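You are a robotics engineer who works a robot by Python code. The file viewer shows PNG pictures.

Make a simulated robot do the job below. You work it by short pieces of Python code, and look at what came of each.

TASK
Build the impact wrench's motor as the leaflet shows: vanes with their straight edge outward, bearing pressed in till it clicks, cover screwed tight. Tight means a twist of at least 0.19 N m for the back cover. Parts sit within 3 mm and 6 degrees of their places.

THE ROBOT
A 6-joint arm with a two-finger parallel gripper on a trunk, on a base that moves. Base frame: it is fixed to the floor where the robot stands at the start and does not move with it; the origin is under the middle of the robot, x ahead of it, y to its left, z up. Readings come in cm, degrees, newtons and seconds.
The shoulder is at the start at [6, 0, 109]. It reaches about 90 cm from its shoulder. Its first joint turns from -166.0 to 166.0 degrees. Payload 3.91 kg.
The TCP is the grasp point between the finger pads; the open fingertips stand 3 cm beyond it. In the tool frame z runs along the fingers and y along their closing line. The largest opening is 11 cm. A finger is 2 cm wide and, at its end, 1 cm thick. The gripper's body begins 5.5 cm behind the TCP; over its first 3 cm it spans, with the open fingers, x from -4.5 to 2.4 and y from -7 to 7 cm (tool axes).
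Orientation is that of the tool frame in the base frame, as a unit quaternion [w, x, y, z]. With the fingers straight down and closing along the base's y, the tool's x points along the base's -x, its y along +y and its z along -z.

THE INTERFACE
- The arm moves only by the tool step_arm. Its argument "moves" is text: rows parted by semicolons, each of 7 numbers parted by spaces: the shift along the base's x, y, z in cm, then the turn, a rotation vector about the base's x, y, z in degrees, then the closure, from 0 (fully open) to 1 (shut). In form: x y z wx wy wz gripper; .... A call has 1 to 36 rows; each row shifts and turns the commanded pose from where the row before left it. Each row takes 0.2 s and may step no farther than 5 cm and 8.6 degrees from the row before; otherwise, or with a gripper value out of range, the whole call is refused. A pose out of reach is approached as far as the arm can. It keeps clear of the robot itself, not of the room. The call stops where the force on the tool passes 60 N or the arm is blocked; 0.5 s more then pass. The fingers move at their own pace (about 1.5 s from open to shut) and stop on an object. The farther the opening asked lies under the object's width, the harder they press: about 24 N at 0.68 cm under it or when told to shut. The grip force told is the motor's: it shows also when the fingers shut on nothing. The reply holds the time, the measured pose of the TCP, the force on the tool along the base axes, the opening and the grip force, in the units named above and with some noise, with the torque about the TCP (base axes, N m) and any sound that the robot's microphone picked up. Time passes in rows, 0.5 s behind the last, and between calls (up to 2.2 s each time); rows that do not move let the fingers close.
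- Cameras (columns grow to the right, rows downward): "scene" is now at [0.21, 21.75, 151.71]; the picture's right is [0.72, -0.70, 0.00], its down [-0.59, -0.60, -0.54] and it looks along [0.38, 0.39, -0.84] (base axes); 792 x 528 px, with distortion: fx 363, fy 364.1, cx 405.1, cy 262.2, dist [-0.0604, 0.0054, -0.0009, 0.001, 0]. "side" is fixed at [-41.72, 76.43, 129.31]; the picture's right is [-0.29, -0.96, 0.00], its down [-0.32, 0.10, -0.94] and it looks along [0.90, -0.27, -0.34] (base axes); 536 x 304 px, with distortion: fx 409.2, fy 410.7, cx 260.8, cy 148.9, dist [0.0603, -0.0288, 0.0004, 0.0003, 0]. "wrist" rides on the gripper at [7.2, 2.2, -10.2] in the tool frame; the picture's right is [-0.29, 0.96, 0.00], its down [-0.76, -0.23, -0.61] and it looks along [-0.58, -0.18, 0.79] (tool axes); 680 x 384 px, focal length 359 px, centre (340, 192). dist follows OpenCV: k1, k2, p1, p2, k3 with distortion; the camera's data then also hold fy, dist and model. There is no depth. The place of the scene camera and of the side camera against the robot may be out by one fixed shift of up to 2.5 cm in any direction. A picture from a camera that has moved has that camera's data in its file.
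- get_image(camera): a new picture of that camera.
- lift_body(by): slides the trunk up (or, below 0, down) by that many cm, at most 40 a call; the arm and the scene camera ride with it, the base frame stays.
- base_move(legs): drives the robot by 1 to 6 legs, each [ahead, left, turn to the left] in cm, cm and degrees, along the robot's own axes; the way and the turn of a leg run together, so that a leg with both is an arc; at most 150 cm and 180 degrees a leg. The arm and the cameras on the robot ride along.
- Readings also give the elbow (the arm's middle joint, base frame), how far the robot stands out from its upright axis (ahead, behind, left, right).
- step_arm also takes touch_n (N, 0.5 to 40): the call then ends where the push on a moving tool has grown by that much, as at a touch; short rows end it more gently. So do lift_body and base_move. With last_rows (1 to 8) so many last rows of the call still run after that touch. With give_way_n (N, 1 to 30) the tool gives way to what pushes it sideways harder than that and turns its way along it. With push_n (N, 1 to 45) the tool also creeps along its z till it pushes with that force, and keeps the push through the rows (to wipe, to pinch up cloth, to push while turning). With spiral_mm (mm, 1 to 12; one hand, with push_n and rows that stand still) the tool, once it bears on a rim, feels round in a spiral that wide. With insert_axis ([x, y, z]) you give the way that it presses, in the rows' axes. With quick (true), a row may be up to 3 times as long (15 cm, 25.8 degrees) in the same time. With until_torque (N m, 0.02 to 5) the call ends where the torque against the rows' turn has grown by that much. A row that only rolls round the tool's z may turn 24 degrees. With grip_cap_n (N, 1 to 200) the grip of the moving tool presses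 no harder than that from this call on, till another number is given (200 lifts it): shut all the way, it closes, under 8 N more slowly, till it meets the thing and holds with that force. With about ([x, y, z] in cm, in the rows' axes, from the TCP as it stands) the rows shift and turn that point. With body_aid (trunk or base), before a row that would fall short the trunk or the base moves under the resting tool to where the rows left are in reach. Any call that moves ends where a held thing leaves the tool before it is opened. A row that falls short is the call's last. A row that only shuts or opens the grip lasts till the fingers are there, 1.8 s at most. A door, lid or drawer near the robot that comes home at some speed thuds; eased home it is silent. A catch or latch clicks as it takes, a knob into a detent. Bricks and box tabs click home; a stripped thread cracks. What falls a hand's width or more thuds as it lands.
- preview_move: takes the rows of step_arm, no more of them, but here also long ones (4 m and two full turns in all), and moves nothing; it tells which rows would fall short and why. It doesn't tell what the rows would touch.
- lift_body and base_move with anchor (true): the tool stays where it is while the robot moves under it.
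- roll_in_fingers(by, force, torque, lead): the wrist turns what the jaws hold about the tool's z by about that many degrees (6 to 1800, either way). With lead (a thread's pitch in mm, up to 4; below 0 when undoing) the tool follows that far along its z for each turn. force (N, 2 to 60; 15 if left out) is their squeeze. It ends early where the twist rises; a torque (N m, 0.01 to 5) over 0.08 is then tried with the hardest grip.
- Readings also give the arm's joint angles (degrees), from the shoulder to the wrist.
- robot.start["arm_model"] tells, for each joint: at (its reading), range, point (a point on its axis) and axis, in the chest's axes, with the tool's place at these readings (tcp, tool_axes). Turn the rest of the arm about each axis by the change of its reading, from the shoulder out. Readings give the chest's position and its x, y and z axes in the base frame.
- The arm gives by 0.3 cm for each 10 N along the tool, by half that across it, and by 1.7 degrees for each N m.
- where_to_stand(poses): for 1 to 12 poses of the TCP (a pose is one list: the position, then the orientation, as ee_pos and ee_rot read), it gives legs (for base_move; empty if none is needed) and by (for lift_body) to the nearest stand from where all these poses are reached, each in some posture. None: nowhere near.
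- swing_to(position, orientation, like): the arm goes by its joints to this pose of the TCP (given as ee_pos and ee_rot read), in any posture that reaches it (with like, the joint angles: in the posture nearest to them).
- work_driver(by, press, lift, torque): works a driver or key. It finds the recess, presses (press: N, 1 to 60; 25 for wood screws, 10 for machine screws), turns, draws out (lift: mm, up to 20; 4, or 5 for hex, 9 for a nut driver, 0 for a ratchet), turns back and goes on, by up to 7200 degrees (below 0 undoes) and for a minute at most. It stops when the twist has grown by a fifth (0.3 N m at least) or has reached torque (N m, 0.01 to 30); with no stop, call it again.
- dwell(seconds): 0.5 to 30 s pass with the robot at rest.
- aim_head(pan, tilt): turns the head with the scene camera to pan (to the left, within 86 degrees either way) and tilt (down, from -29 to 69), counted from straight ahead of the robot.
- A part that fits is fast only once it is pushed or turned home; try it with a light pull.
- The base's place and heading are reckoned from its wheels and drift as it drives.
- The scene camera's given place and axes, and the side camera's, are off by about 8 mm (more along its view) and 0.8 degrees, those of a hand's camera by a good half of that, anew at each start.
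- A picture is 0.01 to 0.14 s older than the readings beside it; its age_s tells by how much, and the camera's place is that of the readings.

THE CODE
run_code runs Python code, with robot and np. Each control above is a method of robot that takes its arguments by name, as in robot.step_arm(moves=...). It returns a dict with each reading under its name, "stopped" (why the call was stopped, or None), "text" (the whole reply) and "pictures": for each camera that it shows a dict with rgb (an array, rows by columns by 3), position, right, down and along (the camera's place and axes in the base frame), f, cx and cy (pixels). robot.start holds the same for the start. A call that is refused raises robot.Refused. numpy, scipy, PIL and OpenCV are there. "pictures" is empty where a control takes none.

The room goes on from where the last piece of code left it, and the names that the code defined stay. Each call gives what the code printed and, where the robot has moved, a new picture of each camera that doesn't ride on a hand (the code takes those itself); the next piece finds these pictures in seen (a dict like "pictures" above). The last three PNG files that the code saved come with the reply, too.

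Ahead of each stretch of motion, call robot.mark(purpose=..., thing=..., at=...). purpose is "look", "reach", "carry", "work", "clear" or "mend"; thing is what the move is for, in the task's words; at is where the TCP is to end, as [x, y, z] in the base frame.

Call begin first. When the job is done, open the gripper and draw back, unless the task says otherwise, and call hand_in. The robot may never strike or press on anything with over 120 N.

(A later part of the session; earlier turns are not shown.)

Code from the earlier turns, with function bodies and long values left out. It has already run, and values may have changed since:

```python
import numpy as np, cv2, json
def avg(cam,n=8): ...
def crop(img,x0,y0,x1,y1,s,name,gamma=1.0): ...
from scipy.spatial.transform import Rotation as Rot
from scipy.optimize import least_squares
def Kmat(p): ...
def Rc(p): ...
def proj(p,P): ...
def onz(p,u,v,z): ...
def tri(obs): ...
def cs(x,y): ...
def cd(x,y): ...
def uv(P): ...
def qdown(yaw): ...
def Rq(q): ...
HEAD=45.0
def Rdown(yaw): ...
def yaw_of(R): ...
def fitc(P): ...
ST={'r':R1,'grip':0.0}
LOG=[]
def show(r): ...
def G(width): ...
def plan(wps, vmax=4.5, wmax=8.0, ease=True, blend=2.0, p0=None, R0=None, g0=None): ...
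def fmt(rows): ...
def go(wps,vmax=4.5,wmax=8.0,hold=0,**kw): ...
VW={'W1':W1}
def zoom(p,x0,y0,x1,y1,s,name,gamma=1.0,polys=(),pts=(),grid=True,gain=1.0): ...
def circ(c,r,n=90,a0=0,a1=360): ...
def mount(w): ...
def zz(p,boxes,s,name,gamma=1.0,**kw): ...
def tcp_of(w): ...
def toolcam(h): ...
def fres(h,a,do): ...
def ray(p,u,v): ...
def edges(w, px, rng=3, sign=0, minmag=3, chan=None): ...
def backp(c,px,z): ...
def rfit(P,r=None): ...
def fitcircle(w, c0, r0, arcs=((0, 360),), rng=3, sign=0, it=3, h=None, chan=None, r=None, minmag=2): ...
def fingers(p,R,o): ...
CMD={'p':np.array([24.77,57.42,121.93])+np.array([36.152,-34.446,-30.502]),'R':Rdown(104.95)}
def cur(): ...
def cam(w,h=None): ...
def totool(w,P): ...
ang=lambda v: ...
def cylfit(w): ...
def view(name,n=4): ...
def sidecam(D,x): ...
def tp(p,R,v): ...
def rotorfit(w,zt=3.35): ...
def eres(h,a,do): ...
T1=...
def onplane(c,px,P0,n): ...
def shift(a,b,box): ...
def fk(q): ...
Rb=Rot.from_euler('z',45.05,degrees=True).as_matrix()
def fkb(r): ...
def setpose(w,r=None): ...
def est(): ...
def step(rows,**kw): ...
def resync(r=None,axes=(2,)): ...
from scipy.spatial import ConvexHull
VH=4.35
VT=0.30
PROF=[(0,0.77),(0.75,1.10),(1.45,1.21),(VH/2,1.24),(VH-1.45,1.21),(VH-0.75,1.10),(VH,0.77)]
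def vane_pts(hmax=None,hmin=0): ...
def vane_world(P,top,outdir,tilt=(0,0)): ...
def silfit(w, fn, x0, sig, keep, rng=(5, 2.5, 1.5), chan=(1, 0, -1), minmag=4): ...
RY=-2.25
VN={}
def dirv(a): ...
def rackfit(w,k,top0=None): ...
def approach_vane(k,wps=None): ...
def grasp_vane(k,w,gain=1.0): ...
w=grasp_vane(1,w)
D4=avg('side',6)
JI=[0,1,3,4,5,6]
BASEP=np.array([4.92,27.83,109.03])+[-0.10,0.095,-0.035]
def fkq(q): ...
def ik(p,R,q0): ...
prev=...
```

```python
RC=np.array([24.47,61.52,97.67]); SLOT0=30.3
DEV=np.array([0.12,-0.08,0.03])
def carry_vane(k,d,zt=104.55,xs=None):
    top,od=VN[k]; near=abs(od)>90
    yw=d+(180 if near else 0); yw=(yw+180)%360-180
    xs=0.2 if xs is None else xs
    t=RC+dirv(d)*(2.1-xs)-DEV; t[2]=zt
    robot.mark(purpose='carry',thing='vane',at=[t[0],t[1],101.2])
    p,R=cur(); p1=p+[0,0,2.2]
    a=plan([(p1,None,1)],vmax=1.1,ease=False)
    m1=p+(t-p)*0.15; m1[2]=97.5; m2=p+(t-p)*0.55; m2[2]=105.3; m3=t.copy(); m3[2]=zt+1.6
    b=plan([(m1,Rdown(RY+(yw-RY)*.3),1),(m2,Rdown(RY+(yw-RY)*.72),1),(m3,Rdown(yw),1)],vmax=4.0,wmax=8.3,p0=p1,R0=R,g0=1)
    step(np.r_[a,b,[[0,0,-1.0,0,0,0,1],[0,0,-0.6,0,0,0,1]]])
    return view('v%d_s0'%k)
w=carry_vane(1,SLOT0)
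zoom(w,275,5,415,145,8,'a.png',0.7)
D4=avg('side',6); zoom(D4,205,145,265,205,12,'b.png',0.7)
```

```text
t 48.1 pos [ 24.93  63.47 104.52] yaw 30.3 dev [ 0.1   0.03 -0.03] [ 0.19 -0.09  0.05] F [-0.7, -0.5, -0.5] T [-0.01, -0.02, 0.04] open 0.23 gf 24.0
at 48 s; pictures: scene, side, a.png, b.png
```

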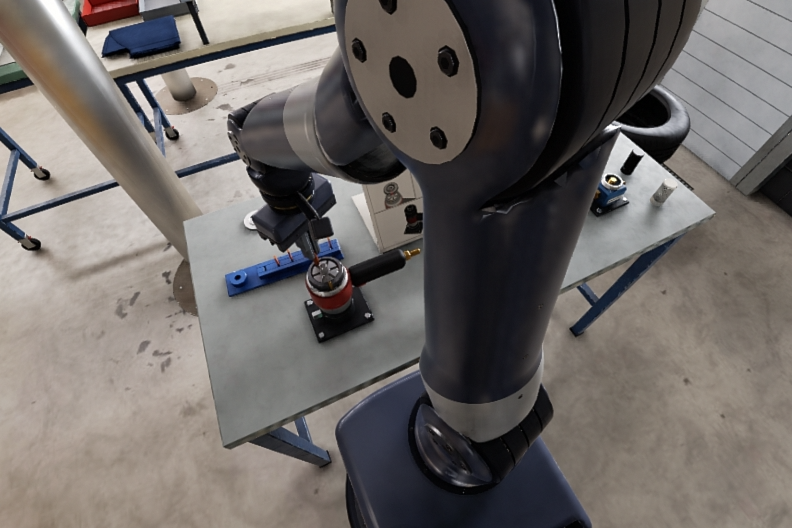

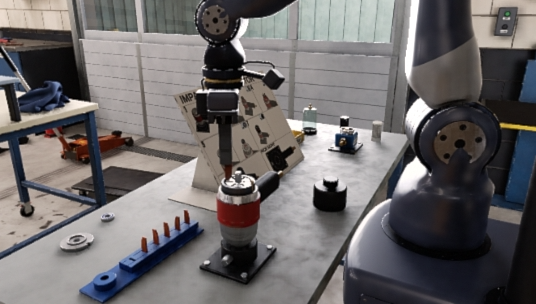

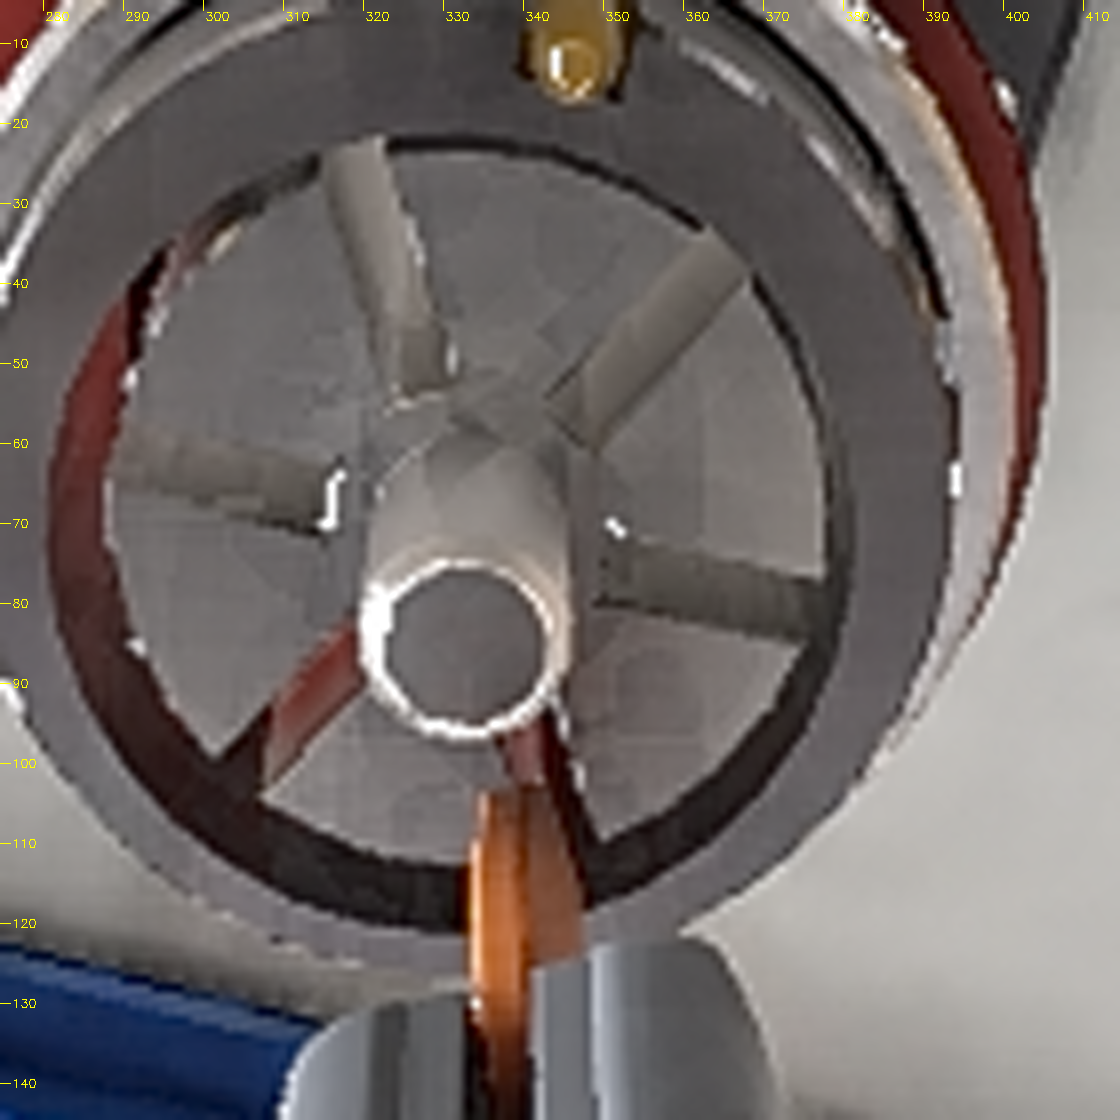

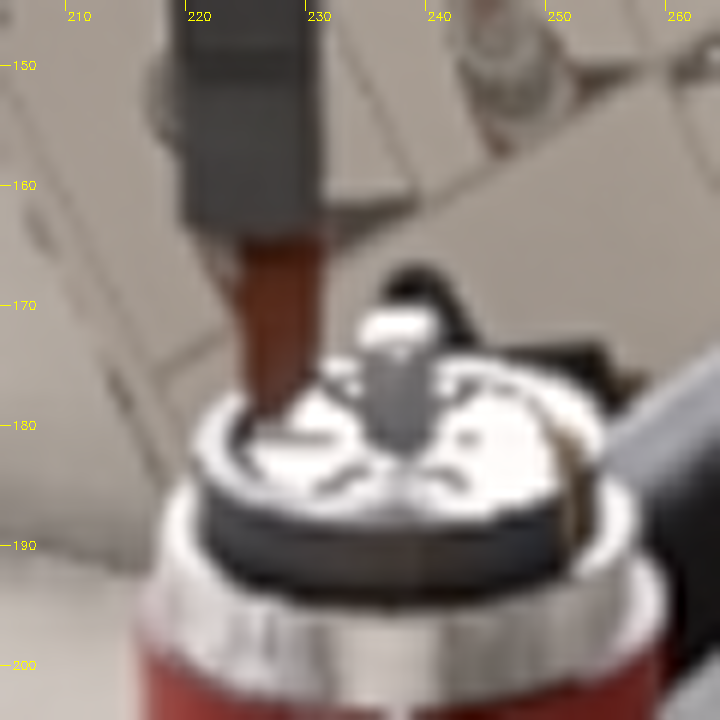

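```python
RR=2.18
def rotor_model(x):
    C=np.array([x[0],x[1],x[2]]); ph=x[3]; hw=x[4]; L=[]
    for i in range(6):
        d=ph+60*i; e=dirv(d); n=dirv(d+90)
        for s in(-1,1): L.append(('slot',i,s,np.array([C+e*r+n*s*hw for r in np.linspace(1.05,2.0,12)])))
        L.append(('arc',i,0,circ(C,RR,16,d+HEAD+9,d+HEAD+51)))
    return L
def hidden(w,px,vpoly=None):
    # fingers, shaft and held vane
    c=cam(w); p,R=w['pose']; o=max(w['opening'],0.2); polys=[]
    for sy in(-1,1):
        P=np.array([tp(p,R,(sx*1.05,sy*(o/2+t),z)) for sx in(-1,1) for t in(-.05,1.1) for z in(3.05,-3)]); polys.append(proj(c,P))
    if 'RC' in w: polys.append(proj(c,np.r_[circ(w['RC'],0.68,16),circ(w['RC']+[0,0,1.8],0.66,16)]))
    if vpoly is not None: polys.append(vpoly)
    m=np.zeros(len(px),bool)
    for q in polys:
        h=cv2.convexHull(q.astype(np.float32)); m|=np.array([cv2.pointPolygonTest(h,(float(a),float(b)),True)>-2 for a,b in px])
    return m
def rotorfit2(w,C0,ph0,vpoly=None,rng=(3.5,2,1.5),skip=(),zsig=0.1):
    c=cam(w); x0=np.array([*C0,ph0,0.19]); x=x0.copy()
    for rg in rng:
        w['RC']=x[:3].copy(); ob=[]
        for kind,i,s,P in rotor_model(x):
            if kind=='slot' and i in skip: continue
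            px=proj(c,P); sg=0
            if kind=='arc':
                t=px[1]-px[0]; sg=-np.sign(np.array([t[1],-t[0]])@(px[0]-proj(c,x[:3])[0]))
            E=edges(w,px,rg if kind=='arc' else min(rg,2.5),sg,minmag=2.5)
            if len(E): E=E[~hidden(w,E,vpoly)]
            if len(E): ob.append((kind,i,s,E))
        def res(y):
            o=[]
            for kind,i,s,E in ob:
                Q=backp(c,E,y[2])-y[:3]
                o.append(np.linalg.norm(Q[:,:2],axis=1)-RR if kind=='arc' else (Q@dirv(y[3]+60*i+90)-s*y[4])*0.6)
            return np.r_[np.concatenate(o)/0.02,(y-x0)/[1,1,zsig,5,0.03]]
        s_=least_squares(res,x,loss='soft_l1'); x=s_.x
    w['RC']=x[:3].copy(); w['ph']=x[3]
    return x,np.concatenate([o[3] for o in ob]),[proj(c,m[3]) for m in rotor_model(x)],np.median(np.abs(s_.fun))*.02
def heldfit(w,near,t0,zsig=0.15):
    # t0: straight-edge top point in the tool frame
    p,R=w['pose']; od=yaw_of(R)+(180 if near else 0); P=vane_pts(None,3.15-t0[2]+(0.7 if not near else 0.5))
    top=tp(p,R,t0); hmin=P[:,2].max()
    fn=lambda x: vane_world(P,top+R.apply(x[:3]),od,x[3:5])
    x,E,poly,e=silfit(w,fn,np.zeros(5),np.array([.15,.1,zsig,1.0,1.0]),lambda i,j: not(P[i,2]>hmin-.01 and P[j,2]>hmin-.01),rng=(3,2,1.5),chan=(1,-.4,-.6),minmag=2)
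    B=vane_world(np.array([[0,0,-VH],[-0.77,0,-VH]]),top+R.apply(x[:3]),od,x[3:5])
    return x,E,poly,e,B
wg=VW['v1_g']; t0=totool(wg,VW['v1_a']['vane']); print('expected in tool',t0)
t0[1]=0
x,E,poly,e,B=heldfit(w,False,t0); print(x,e,totool(w,B[0]),totool(w,B[1]))
xr,Er,pl,er=rotorfit2(w,RC,SLOT0,poly); print(xr,er)
def slotoff(B,C,d): return np.array([[(b-C)@dirv(d),(b-C)@dirv(d+90),(b-C)[2]] for b in B])
print(slotoff(B,xr[:3],xr[3]))
zoom(w,275,5,415,145,8,'a.png',0.7,polys=[poly]+pl,pts=np.r_[E,Er])
```

```text
expected in tool [-0.26  -0.072  1.89 ]
[ 0.07   0.034 -0.062 -0.116  0.051] 0.2229967413467472 [-0.171  0.028  6.178] [0.599 0.028 6.175]
[24.365 61.596 97.7   30.041  0.212] 0.008143225539650079
[[ 2.149 -0.042  0.64 ]
 [ 1.379 -0.046  0.641]]
at 48 s; pictures: a.png
```

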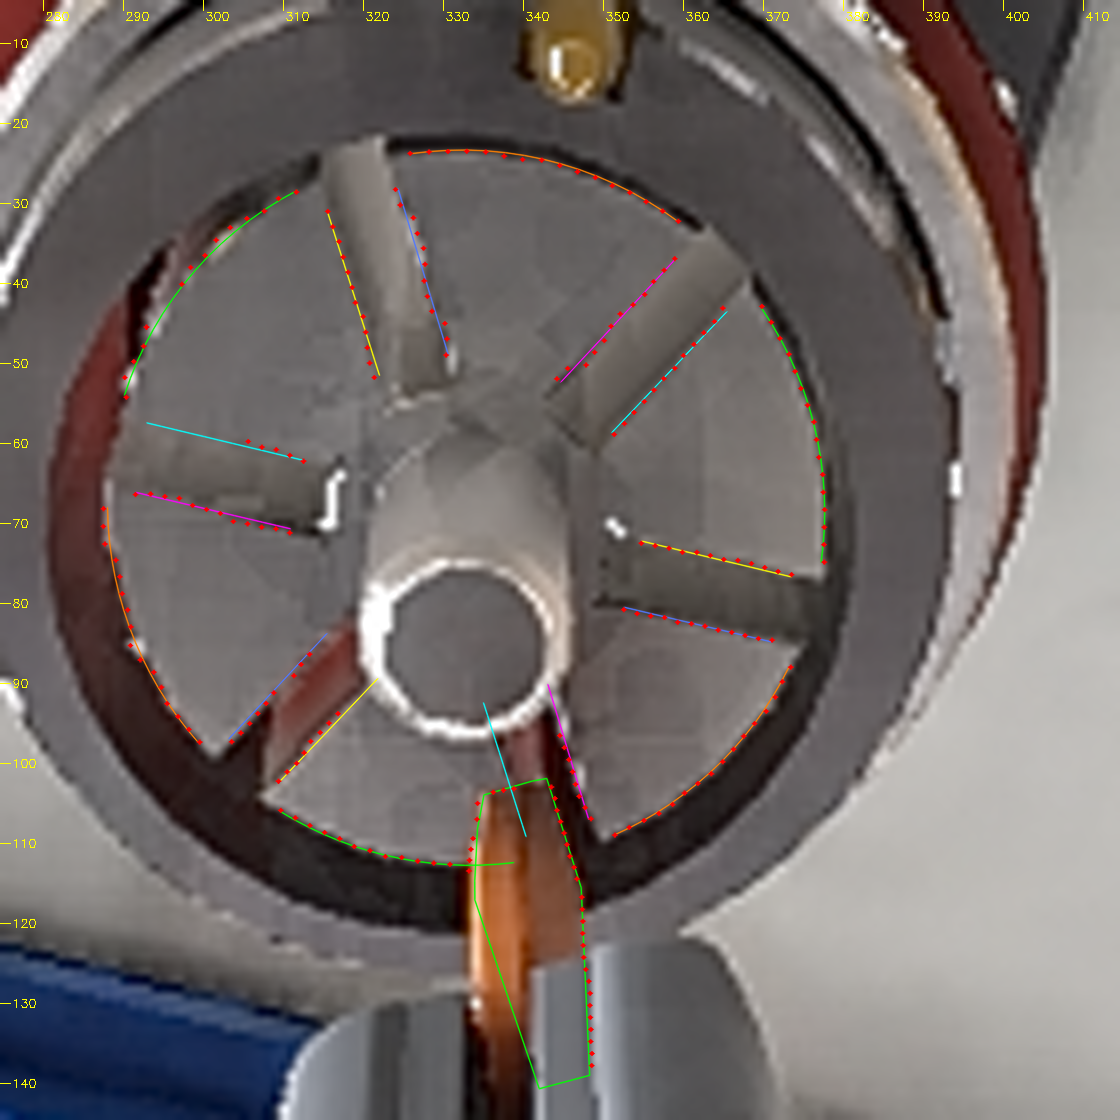

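```python
def insert(d,dt,dr,zend,touch=3.5,h=0.45):
    s=dirv(d+90)*dt+dirv(d)*dr; z0=est()[0][2]; tot=z0-zend
    rows=[[s[0],s[1],-0.1,0,0,0,1]]+[[0,0,-(h+0.2)/3,0,0,0,1]]*3
    rest=tot-0.3-h; n=int(np.ceil(rest/0.48)); rows+=[[0,0,-rest/n,0,0,0,1]]*n
    r=step(rows,touch_n=touch)
    if r['stopped']: resync()
    return r
r=insert(xr[3],0.06,-0.08,101.15)
w=view('v1_s1'); zoom(w,270,30,420,190,6,'a.png',0.7)
D4=avg('side',6); zoom(D4,205,145,265,205,12,'b.png',0.7)
```

```text
t 50.6 pos [ 24.81  63.32 101.11] yaw 30.4 dev [ 0.06 -0.06 -0.07] [ 0.17 -0.03  0.07] F [0.3, -0.2, 0.8] T [-0.02, 0.01, 0.01] open 0.23 gf 23.6
at 51 s; pictures: scene, side, a.png, b.png
```

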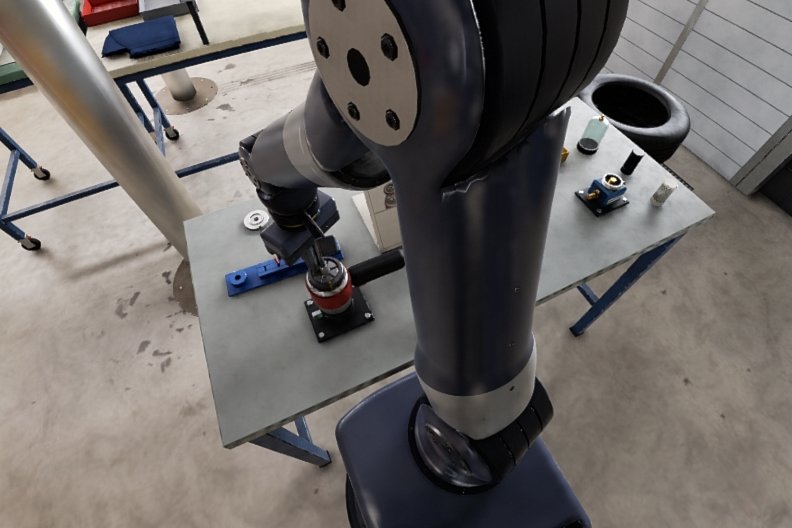

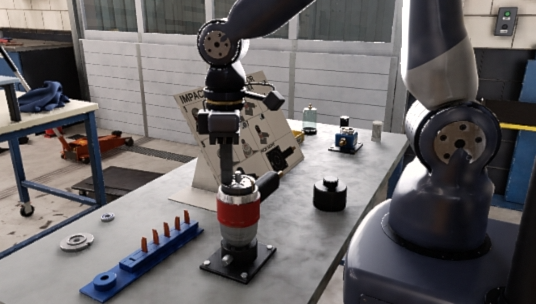

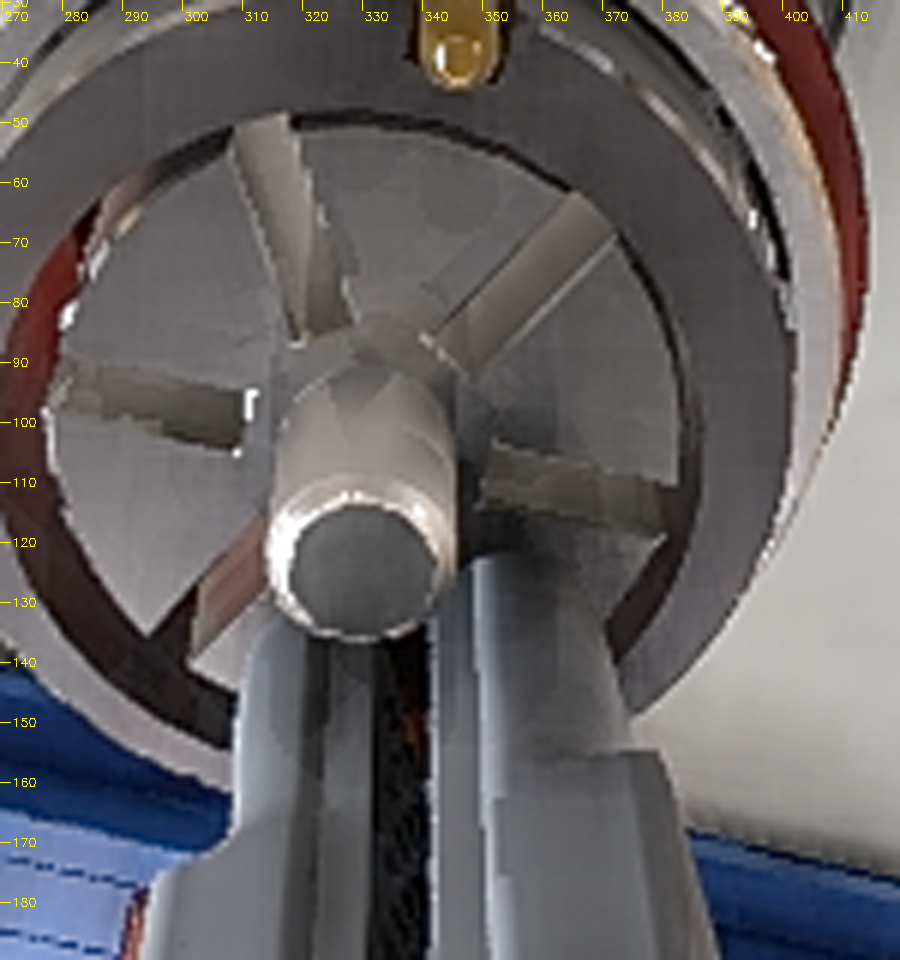

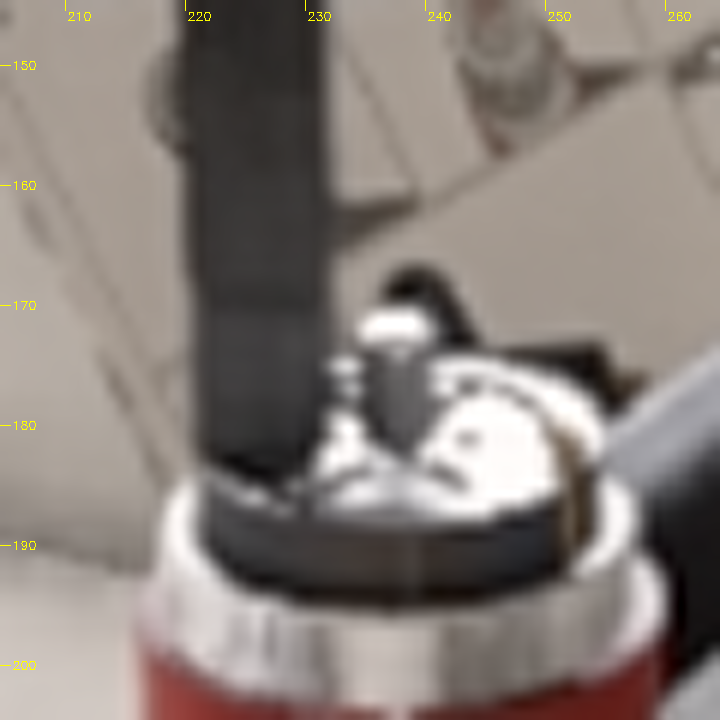

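```python
def release_vane(k):
    p,R=cur(); robot.mark(purpose='clear',thing='vane',at=[p[0],p[1],104.3])
    dz=104.3-p[2]
    step([[0,0,0,0,0,0,G(1.0)],[0,0,dz*.25,0,0,0,G(1.0)],[0,0,dz*.45,0,0,0,G(1.2)],[0,0,dz*.3,0,0,0,G(1.4)]])
    w=view('v%d_r'%k); c=cam(w); q=proj(c,RC)[0].round().astype(int)
    zoom(w,q[0]-65,max(0,q[1]-65),q[0]+65,q[1]+65,8,'a.png',0.7)
    D4=avg('side',6); zoom(D4,210,150,270,205,12,'b.png',0.7); return w
w=release_vane(1)
xr,Er,pl,er=rotorfit2(w,RC,SLOT0); print(xr,er)
```

```text
t 52.2 pos [ 24.69  63.31 104.11] yaw 30.4 dev [-0.06 -0.06 -0.19] [ 0.13 -0.04  0.06] F [1.0, -0.2, 0.0] T [0.04, -0.02, -0.02] open 1.44 gf 0.1
[24.316 61.57  97.654 30.503  0.208] 0.0095712142734733
at 52 s; pictures: scene, side, a.png, b.png
```

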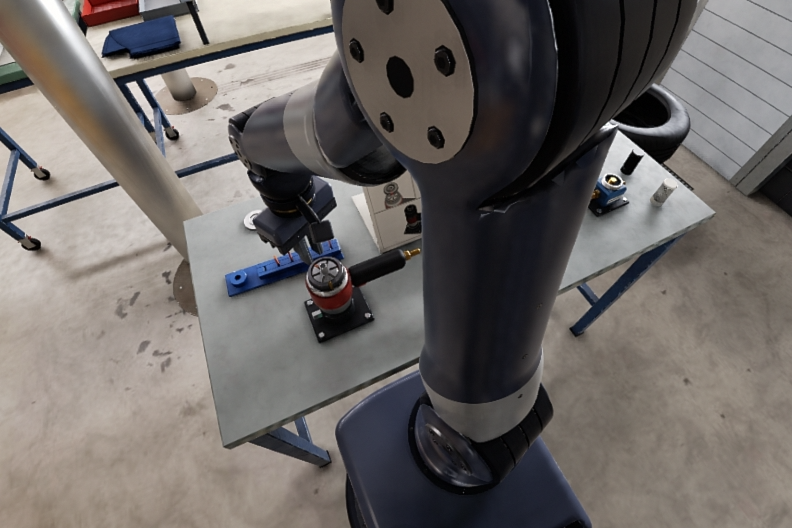

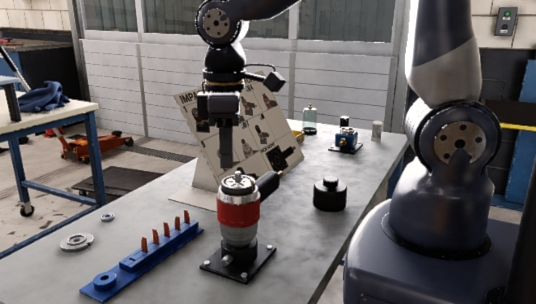

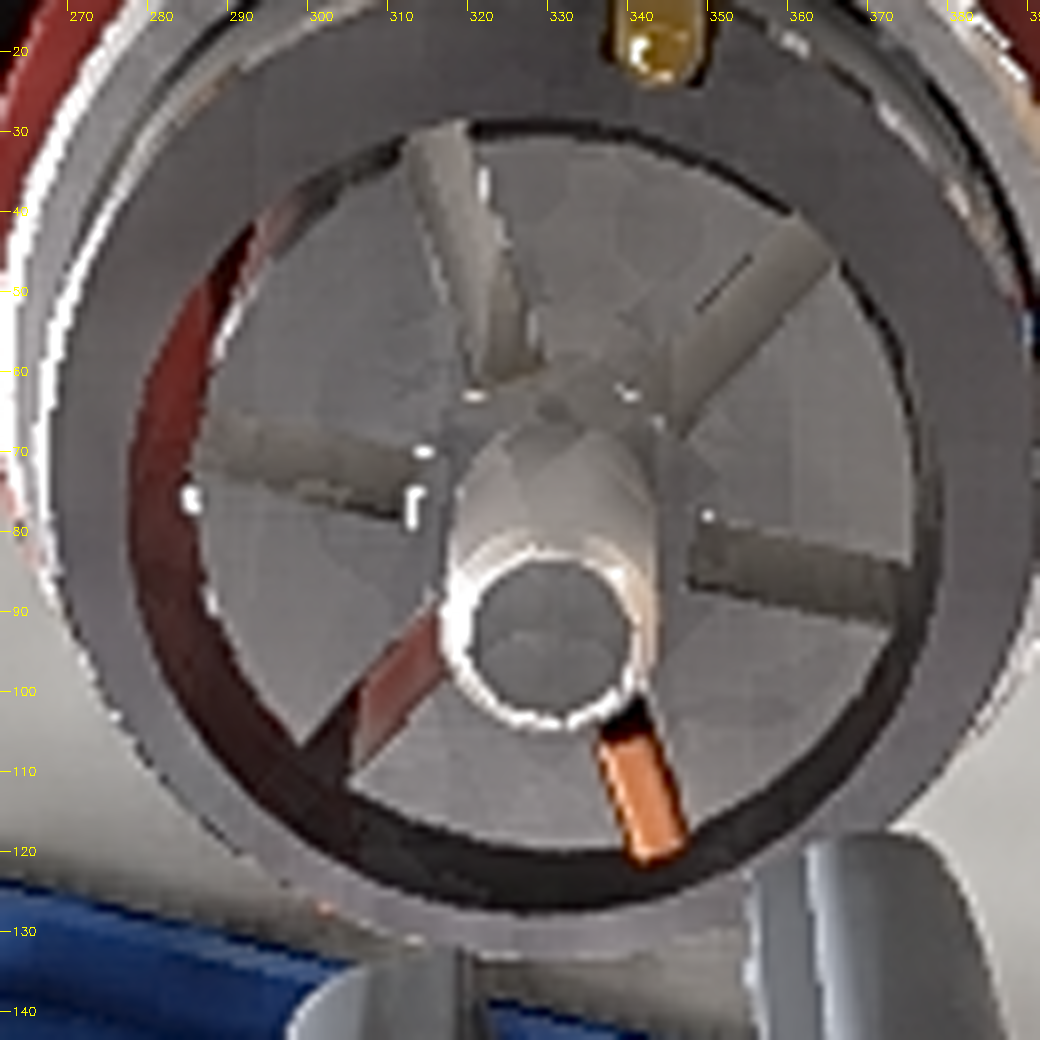

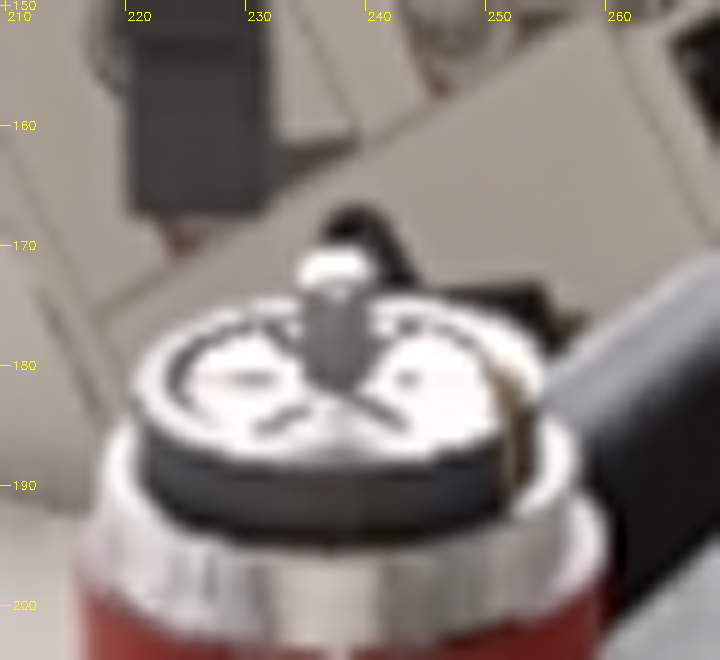

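```python
print(slotoff(backp(cam(w),[(344.3,121.3),(339.7,105)],xr[2]),xr[:3],xr[3]))
RC=np.array([24.39,61.56,97.67])
def approach_vane(k):
    top,od=VN[k]; g=top-dirv(od)*0.2+np.array([-0.12,-0.09,0])-np.array([0.12,-0.2,0])
    robot.mark(purpose='reach',thing='vane',at=[g[0],g[1],89.1])
    p,R=cur(); m=p+(g-p)*0.42; m[2]=104.0
    yw=yaw_of(R); t=g.copy(); t[2]=91.2; t2=g-(g-p)*0.03; t2[2]=93.5
    go([(m,Rdown(yw+(RY-yw)*0.5),G(1.4)),(t2,Rdown(RY),G(1.4)),(t,None,G(1.4))],vmax=4.2,wmax=8.3)
    w=view('v%d_a'%k); tp_,tl,E,poly,e=rackfit(w,k,top+[-0.12,-0.09,0.05]); w['vane']=tp_
    print('vane',tp_,'shift',tp_-top,'tilt',tl,'err',e,'in tool',totool(w,tp_))
    zoom(w,290,70,400,170,9,'a.png',0.8,polys=[poly],pts=E); return w
w=approach_vane(2)
```

```text
[[ 2.373 -0.02   0.   ]
 [ 1.433  0.015  0.   ]]
t 54.2 pos [28.9  78.09 91.09] yaw -2.1 dev [ 0.1  -0.07 -0.11] [0.26 0.23 0.11] F [0.0, -0.1, 0.1] T [0.0, 0.01, 0.0] open 1.44 gf 0.1
vane [28.81  77.899 87.005] shift [-0.08  -0.009  0.105] tilt [-0.127 -0.235] err 0.10275263421926711 in tool [ 0.19  -0.103  4.088]
at 54 s; pictures: scene, side, a.png
```

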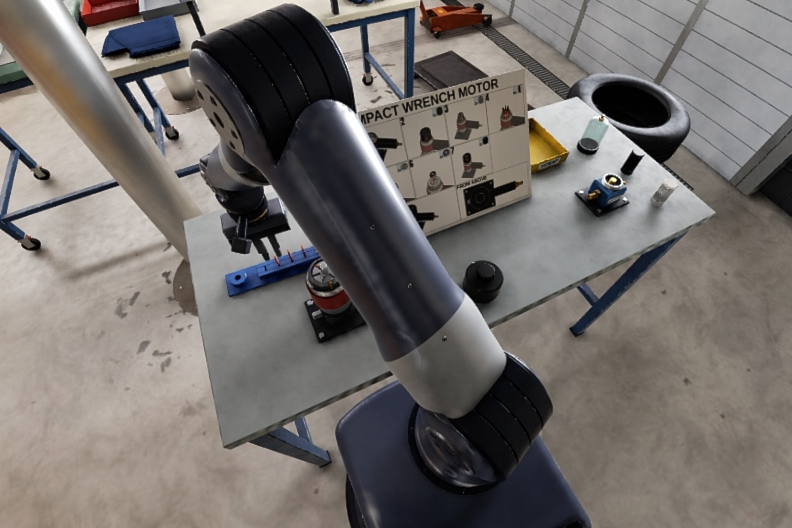

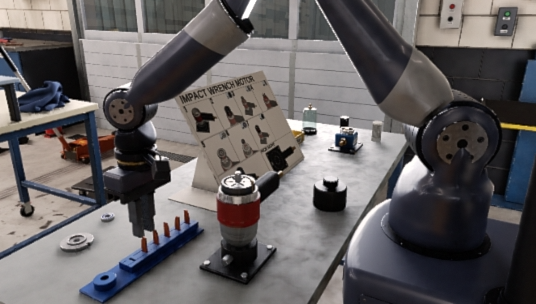

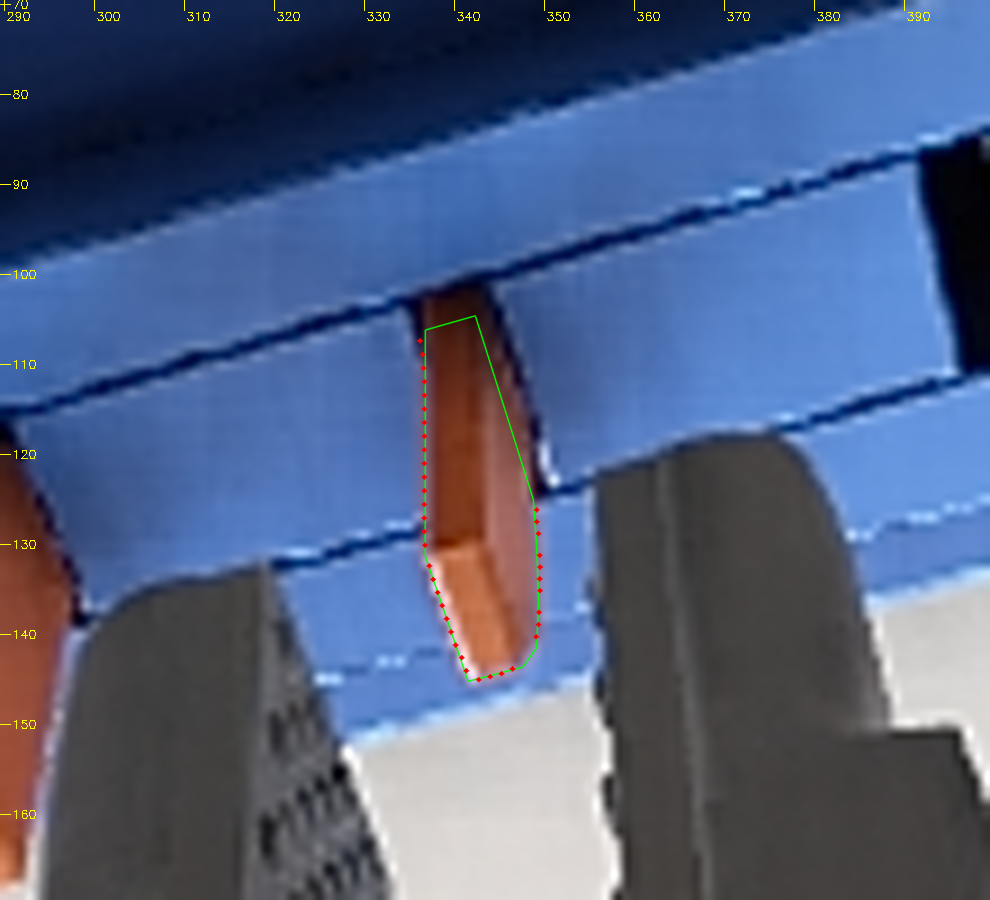

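```python
w=grasp_vane(2,w)
assert ST['r']['opening']>0.15 and np.linalg.norm(ST['r']['contact_force'])<4
def assess(k,w,d,skip=()):
    top,od=VN[k]; near=abs(od)>90
    t0=totool(VW['v%d_g'%k],VW['v%d_a'%k]['vane']); t0[1]=0
    p,R=w['pose']; odw=yaw_of(R)+(180 if near else 0); P=vane_pts(None,3.15-t0[2]+(0.7 if not near else 0.5)); c=cam(w)
    topw=tp(p,R,t0); hmin=P[:,2].max()
    fn=lambda x: vane_world(P,topw+R.apply(x[:3]),odw,x[3:5])
    global edges
    e0=edges
    def e1(w_,px,*a,**kw):
        E=e0(w_,px,*a,**kw)
        return E[~hidden({k_:v for k_,v in w_.items() if k_!='RC'},E)] if len(E) else E
    edges=e1
    try: x,E,poly,e=silfit(w,fn,np.zeros(5),np.array([.1,.02,.15,0.3,0.7]),lambda i,j: not(P[i,2]>hmin-.01 and P[j,2]>hmin-.01),rng=(3,2,1.5),chan=(1,-.4,-.6),minmag=2)
    finally: edges=e0
    B=vane_world(np.array([[0,0,-VH],[-0.77,0,-VH]]),topw+R.apply(x[:3]),odw,x[3:5])
    xr,Er,pl,er=rotorfit2(w,RC,SLOT0,poly,skip=skip)
    dd=xr[3]+60*round((d-xr[3])/60)
    so=slotoff(B,xr[:3],dd)
    print('t0',t0,'vanefit',x,round(e,2),'bottom in tool',totool(w,B[0]),'\nrotor',xr,round(er,4),'slot',dd,'\n(radial,tangential,height)',so)
    q=proj(c,RC)[0].round().astype(int)
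    zoom(w,q[0]-65,max(0,q[1]-65),q[0]+65,q[1]+65,8,'a.png',0.7,polys=[poly]+pl,pts=np.r_[E,Er])
    D4=avg('side',6); zoom(D4,210,145,270,205,12,'b.png',0.7)
    return dd,so
SLOT0=30.3
w=carry_vane(2,SLOT0+120,zt=104.85)
dd,so=assess(2,w,SLOT0+120)
```

```text
move [ 0.07  -0.061 -1.889]
t 55.7 pos [28.99 78.01 89.21] yaw -2.1 dev [ 0.12 -0.09 -0.1 ] [0.06 0.25 0.12] F [0.0, -0.2, 0.6] T [-0.01, -0.03, -0.01] open 0.25 gf 24.0
t 58.8 pos [ 22.39  61.04 104.66] yaw -29.6 dev [-0.04 -0.1  -0.19] [-0.09  0.05  0.09] F [0.0, 0.1, 0.2] T [0.02, -0.01, -0.03] open 0.25 gf 23.8
t0 [0.2   0.    2.204] vanefit [ 0.031 -0.004 -0.016 -0.025  0.011] 0.2 bottom in tool [0.225 0.004 6.538] 
rotor [24.477 61.566 97.629 30.958  0.208] 0.0076 slot 150.95793847071837 
(radial,tangential,height) [[ 2.382 -0.064  0.491]
 [ 1.612 -0.056  0.491]]
at 59 s; pictures: scene, side, a.png, b.png
```

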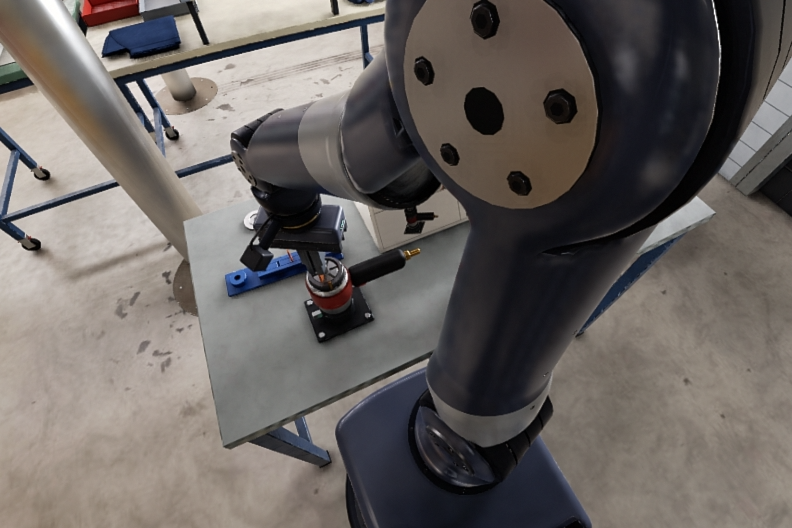

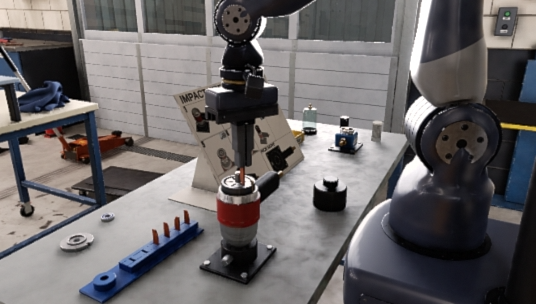

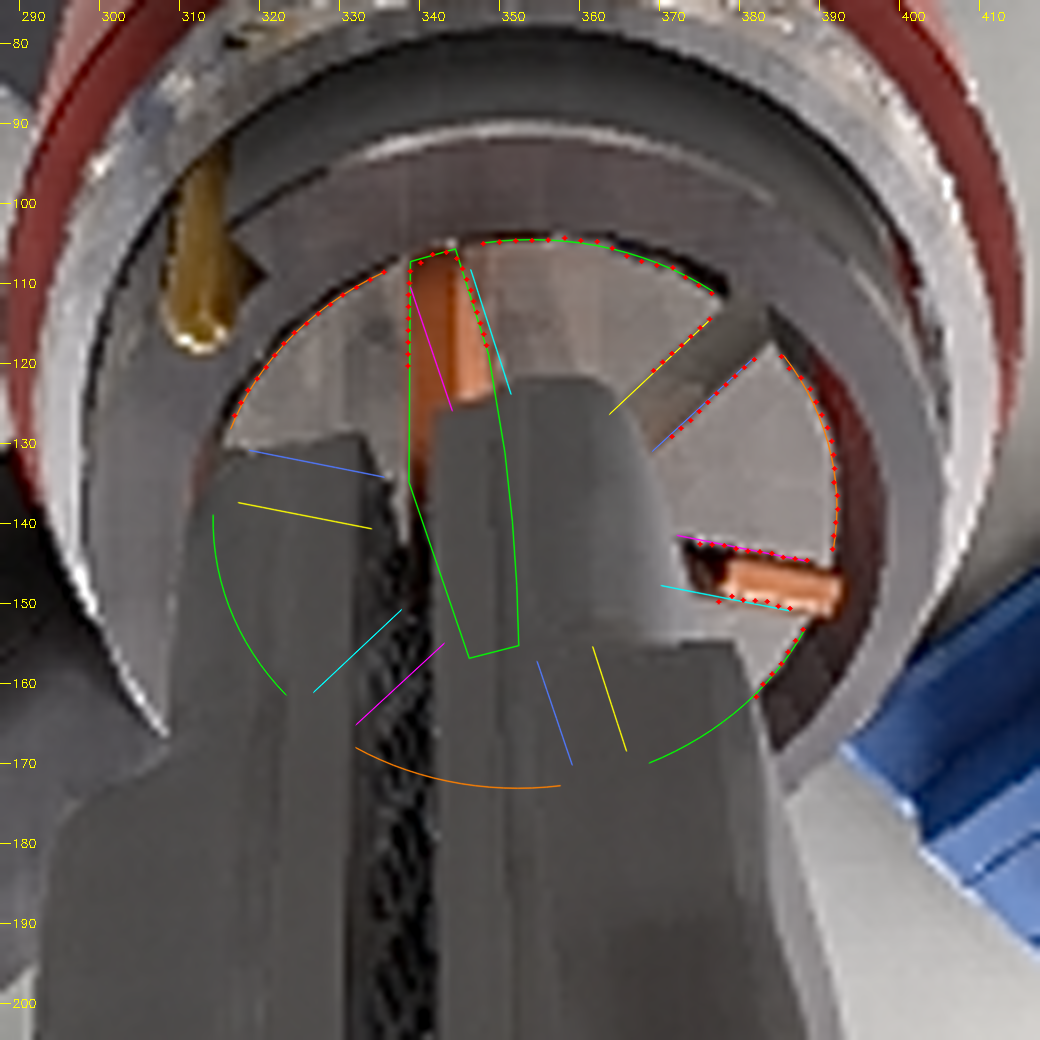

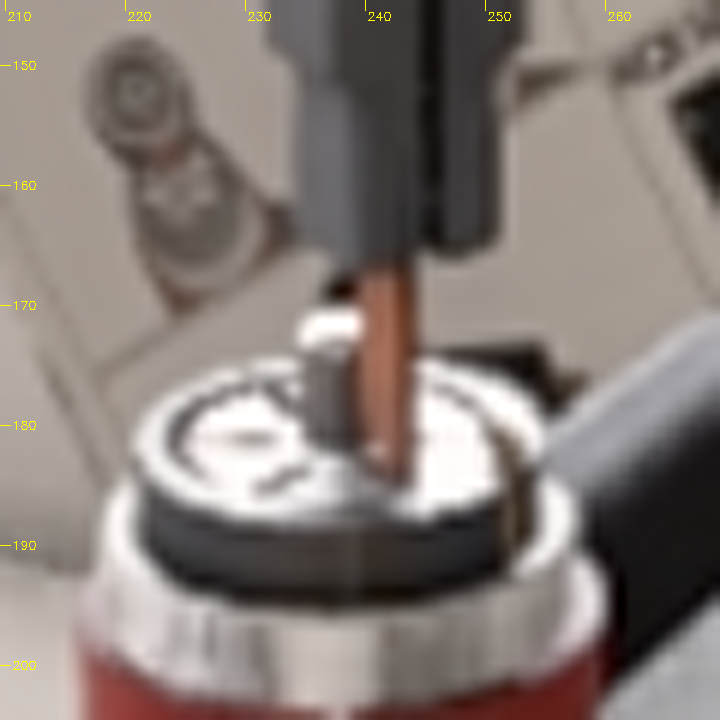

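```python
s=dirv(dd+90)*0.05+dirv(dd)*(-0.29)
step([[s[0],s[1],-0.15,0,0,0,1]])
w=view('v2_s1'); dd,so=assess(2,w,SLOT0+120,skip=(0,))
```

```text
t 59.2 pos [ 22.86  61.01 104.49] yaw -29.6 dev [ 0.13 -0.16 -0.21] [-0.11  0.12  0.07] F [0.1, -0.1, -0.2] T [-0.04, 0.02, 0.01] open 0.25 gf 24.0
t0 [0.2   0.    2.204] vanefit [ 0.034 -0.002 -0.007 -0.054 -0.   ] 0.2 bottom in tool [0.223 0.008 6.547] 
rotor [24.506 61.496 97.623 31.029  0.22 ] 0.0067 slot 151.0294167442129 
(radial,tangential,height) [[1.96  0.008 0.323]
 [1.19  0.017 0.323]]
at 59 s; pictures: scene, side, a.png, b.png
```

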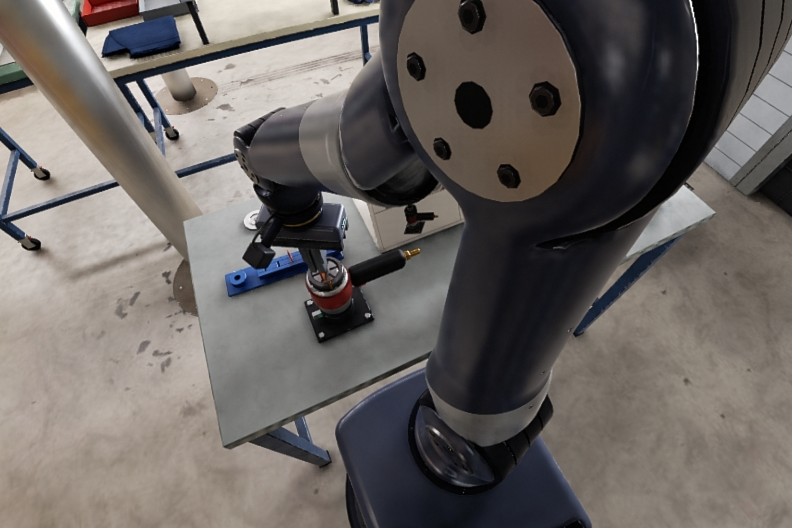

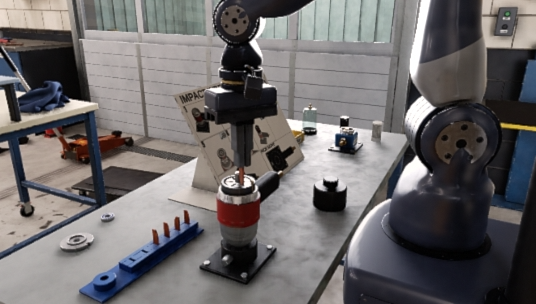

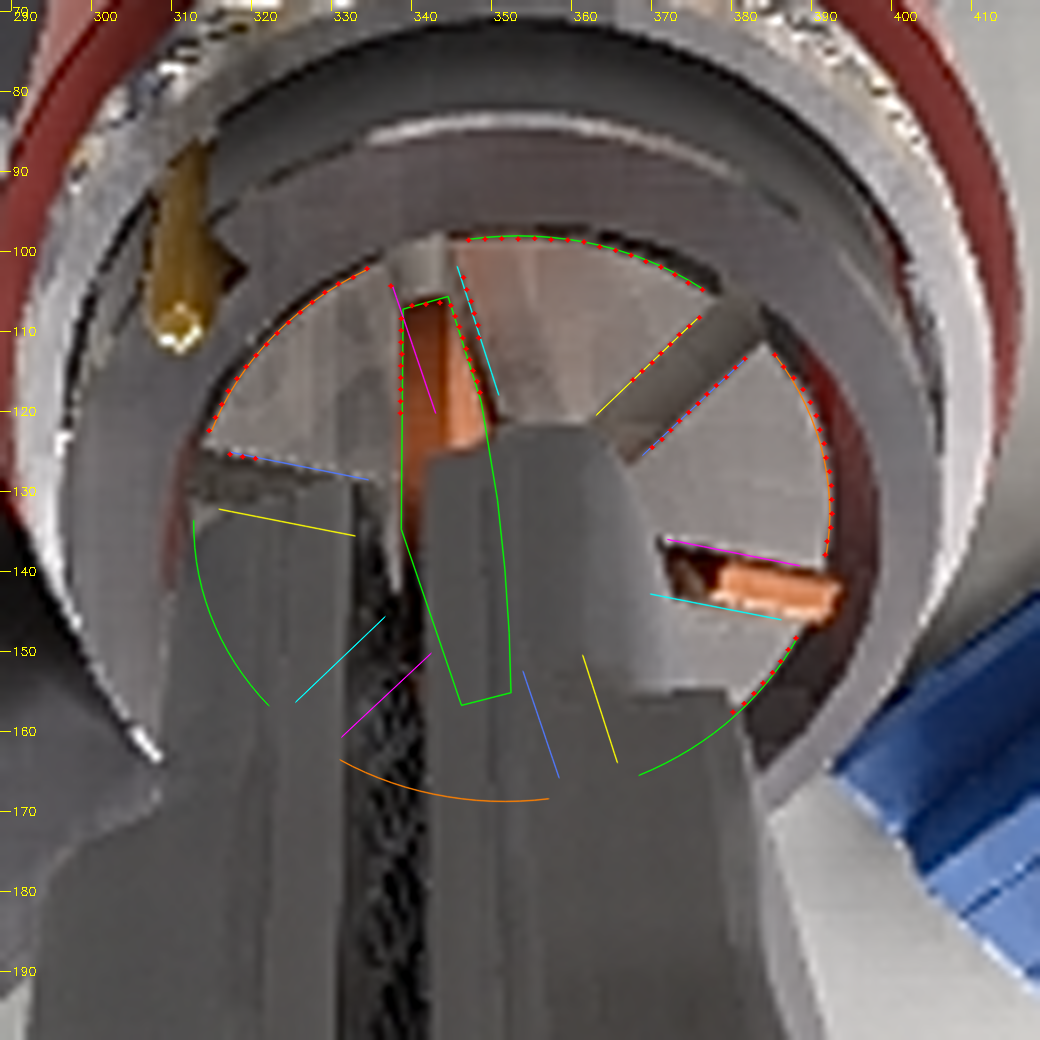

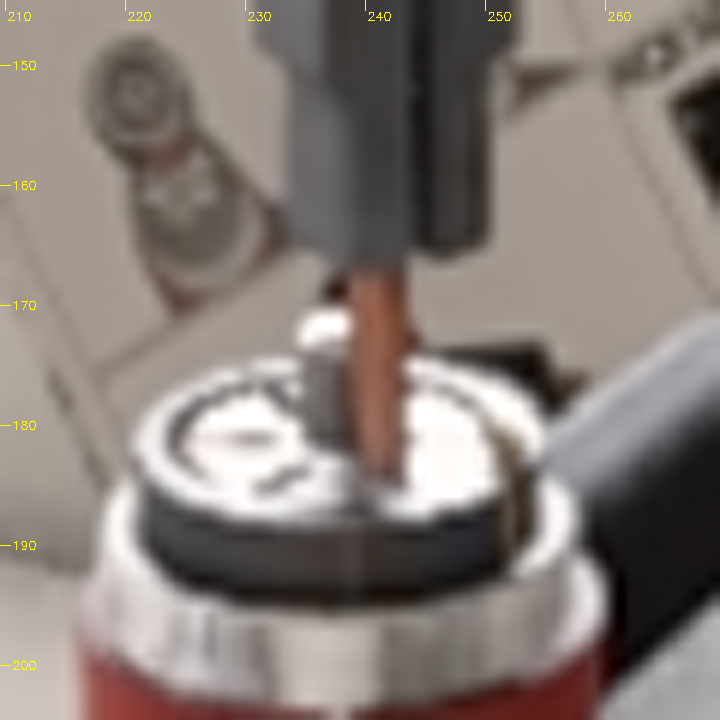

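```python
def insert(d,dt,dr,zend,touch=4,h=0.45,dr2=0.0):
    s=dirv(d+90)*dt+dirv(d)*dr; z0=est()[0][2]; tot=z0-zend
    rows=[[s[0],s[1],-0.1,0,0,0,1]]+[[0,0,-(h+0.2)/3,0,0,0,1]]*3
    rest=tot-0.3-h; n=int(np.ceil(rest/0.48)); e=dirv(d)*dr2/2
    rows+=[[e[0]*(i<2),e[1]*(i<2),-rest/n,0,0,0,1] for i in range(n)]
    r=step(rows,touch_n=touch)
    if r['stopped']: resync()
    return r
r=insert(dd,0,0,101.5,h=0.32,dr2=0.17)
w=view('v2_s2'); zoom(w,280,70,430,230,6,'a.png',0.7)
D4=avg('side',6); zoom(D4,205,145,265,205,12,'b.png',0.7)
```

```text
t 61.7 pos [ 22.52  61.1  101.96] yaw -29.6 dev [-0.05 -0.02  0.25] [-0.24  0.03  0.09] F [0.1, -1.9, -0.5] T [-0.09, 0.04, -0.03] open 0.25 gf 24.1
   > stopped in row 9: the force on the tool changed by as much as was asked; the commanded pose now lies on the row's line, as far along as the tool got
at 62 s; pictures: scene, side, a.png, b.png
```

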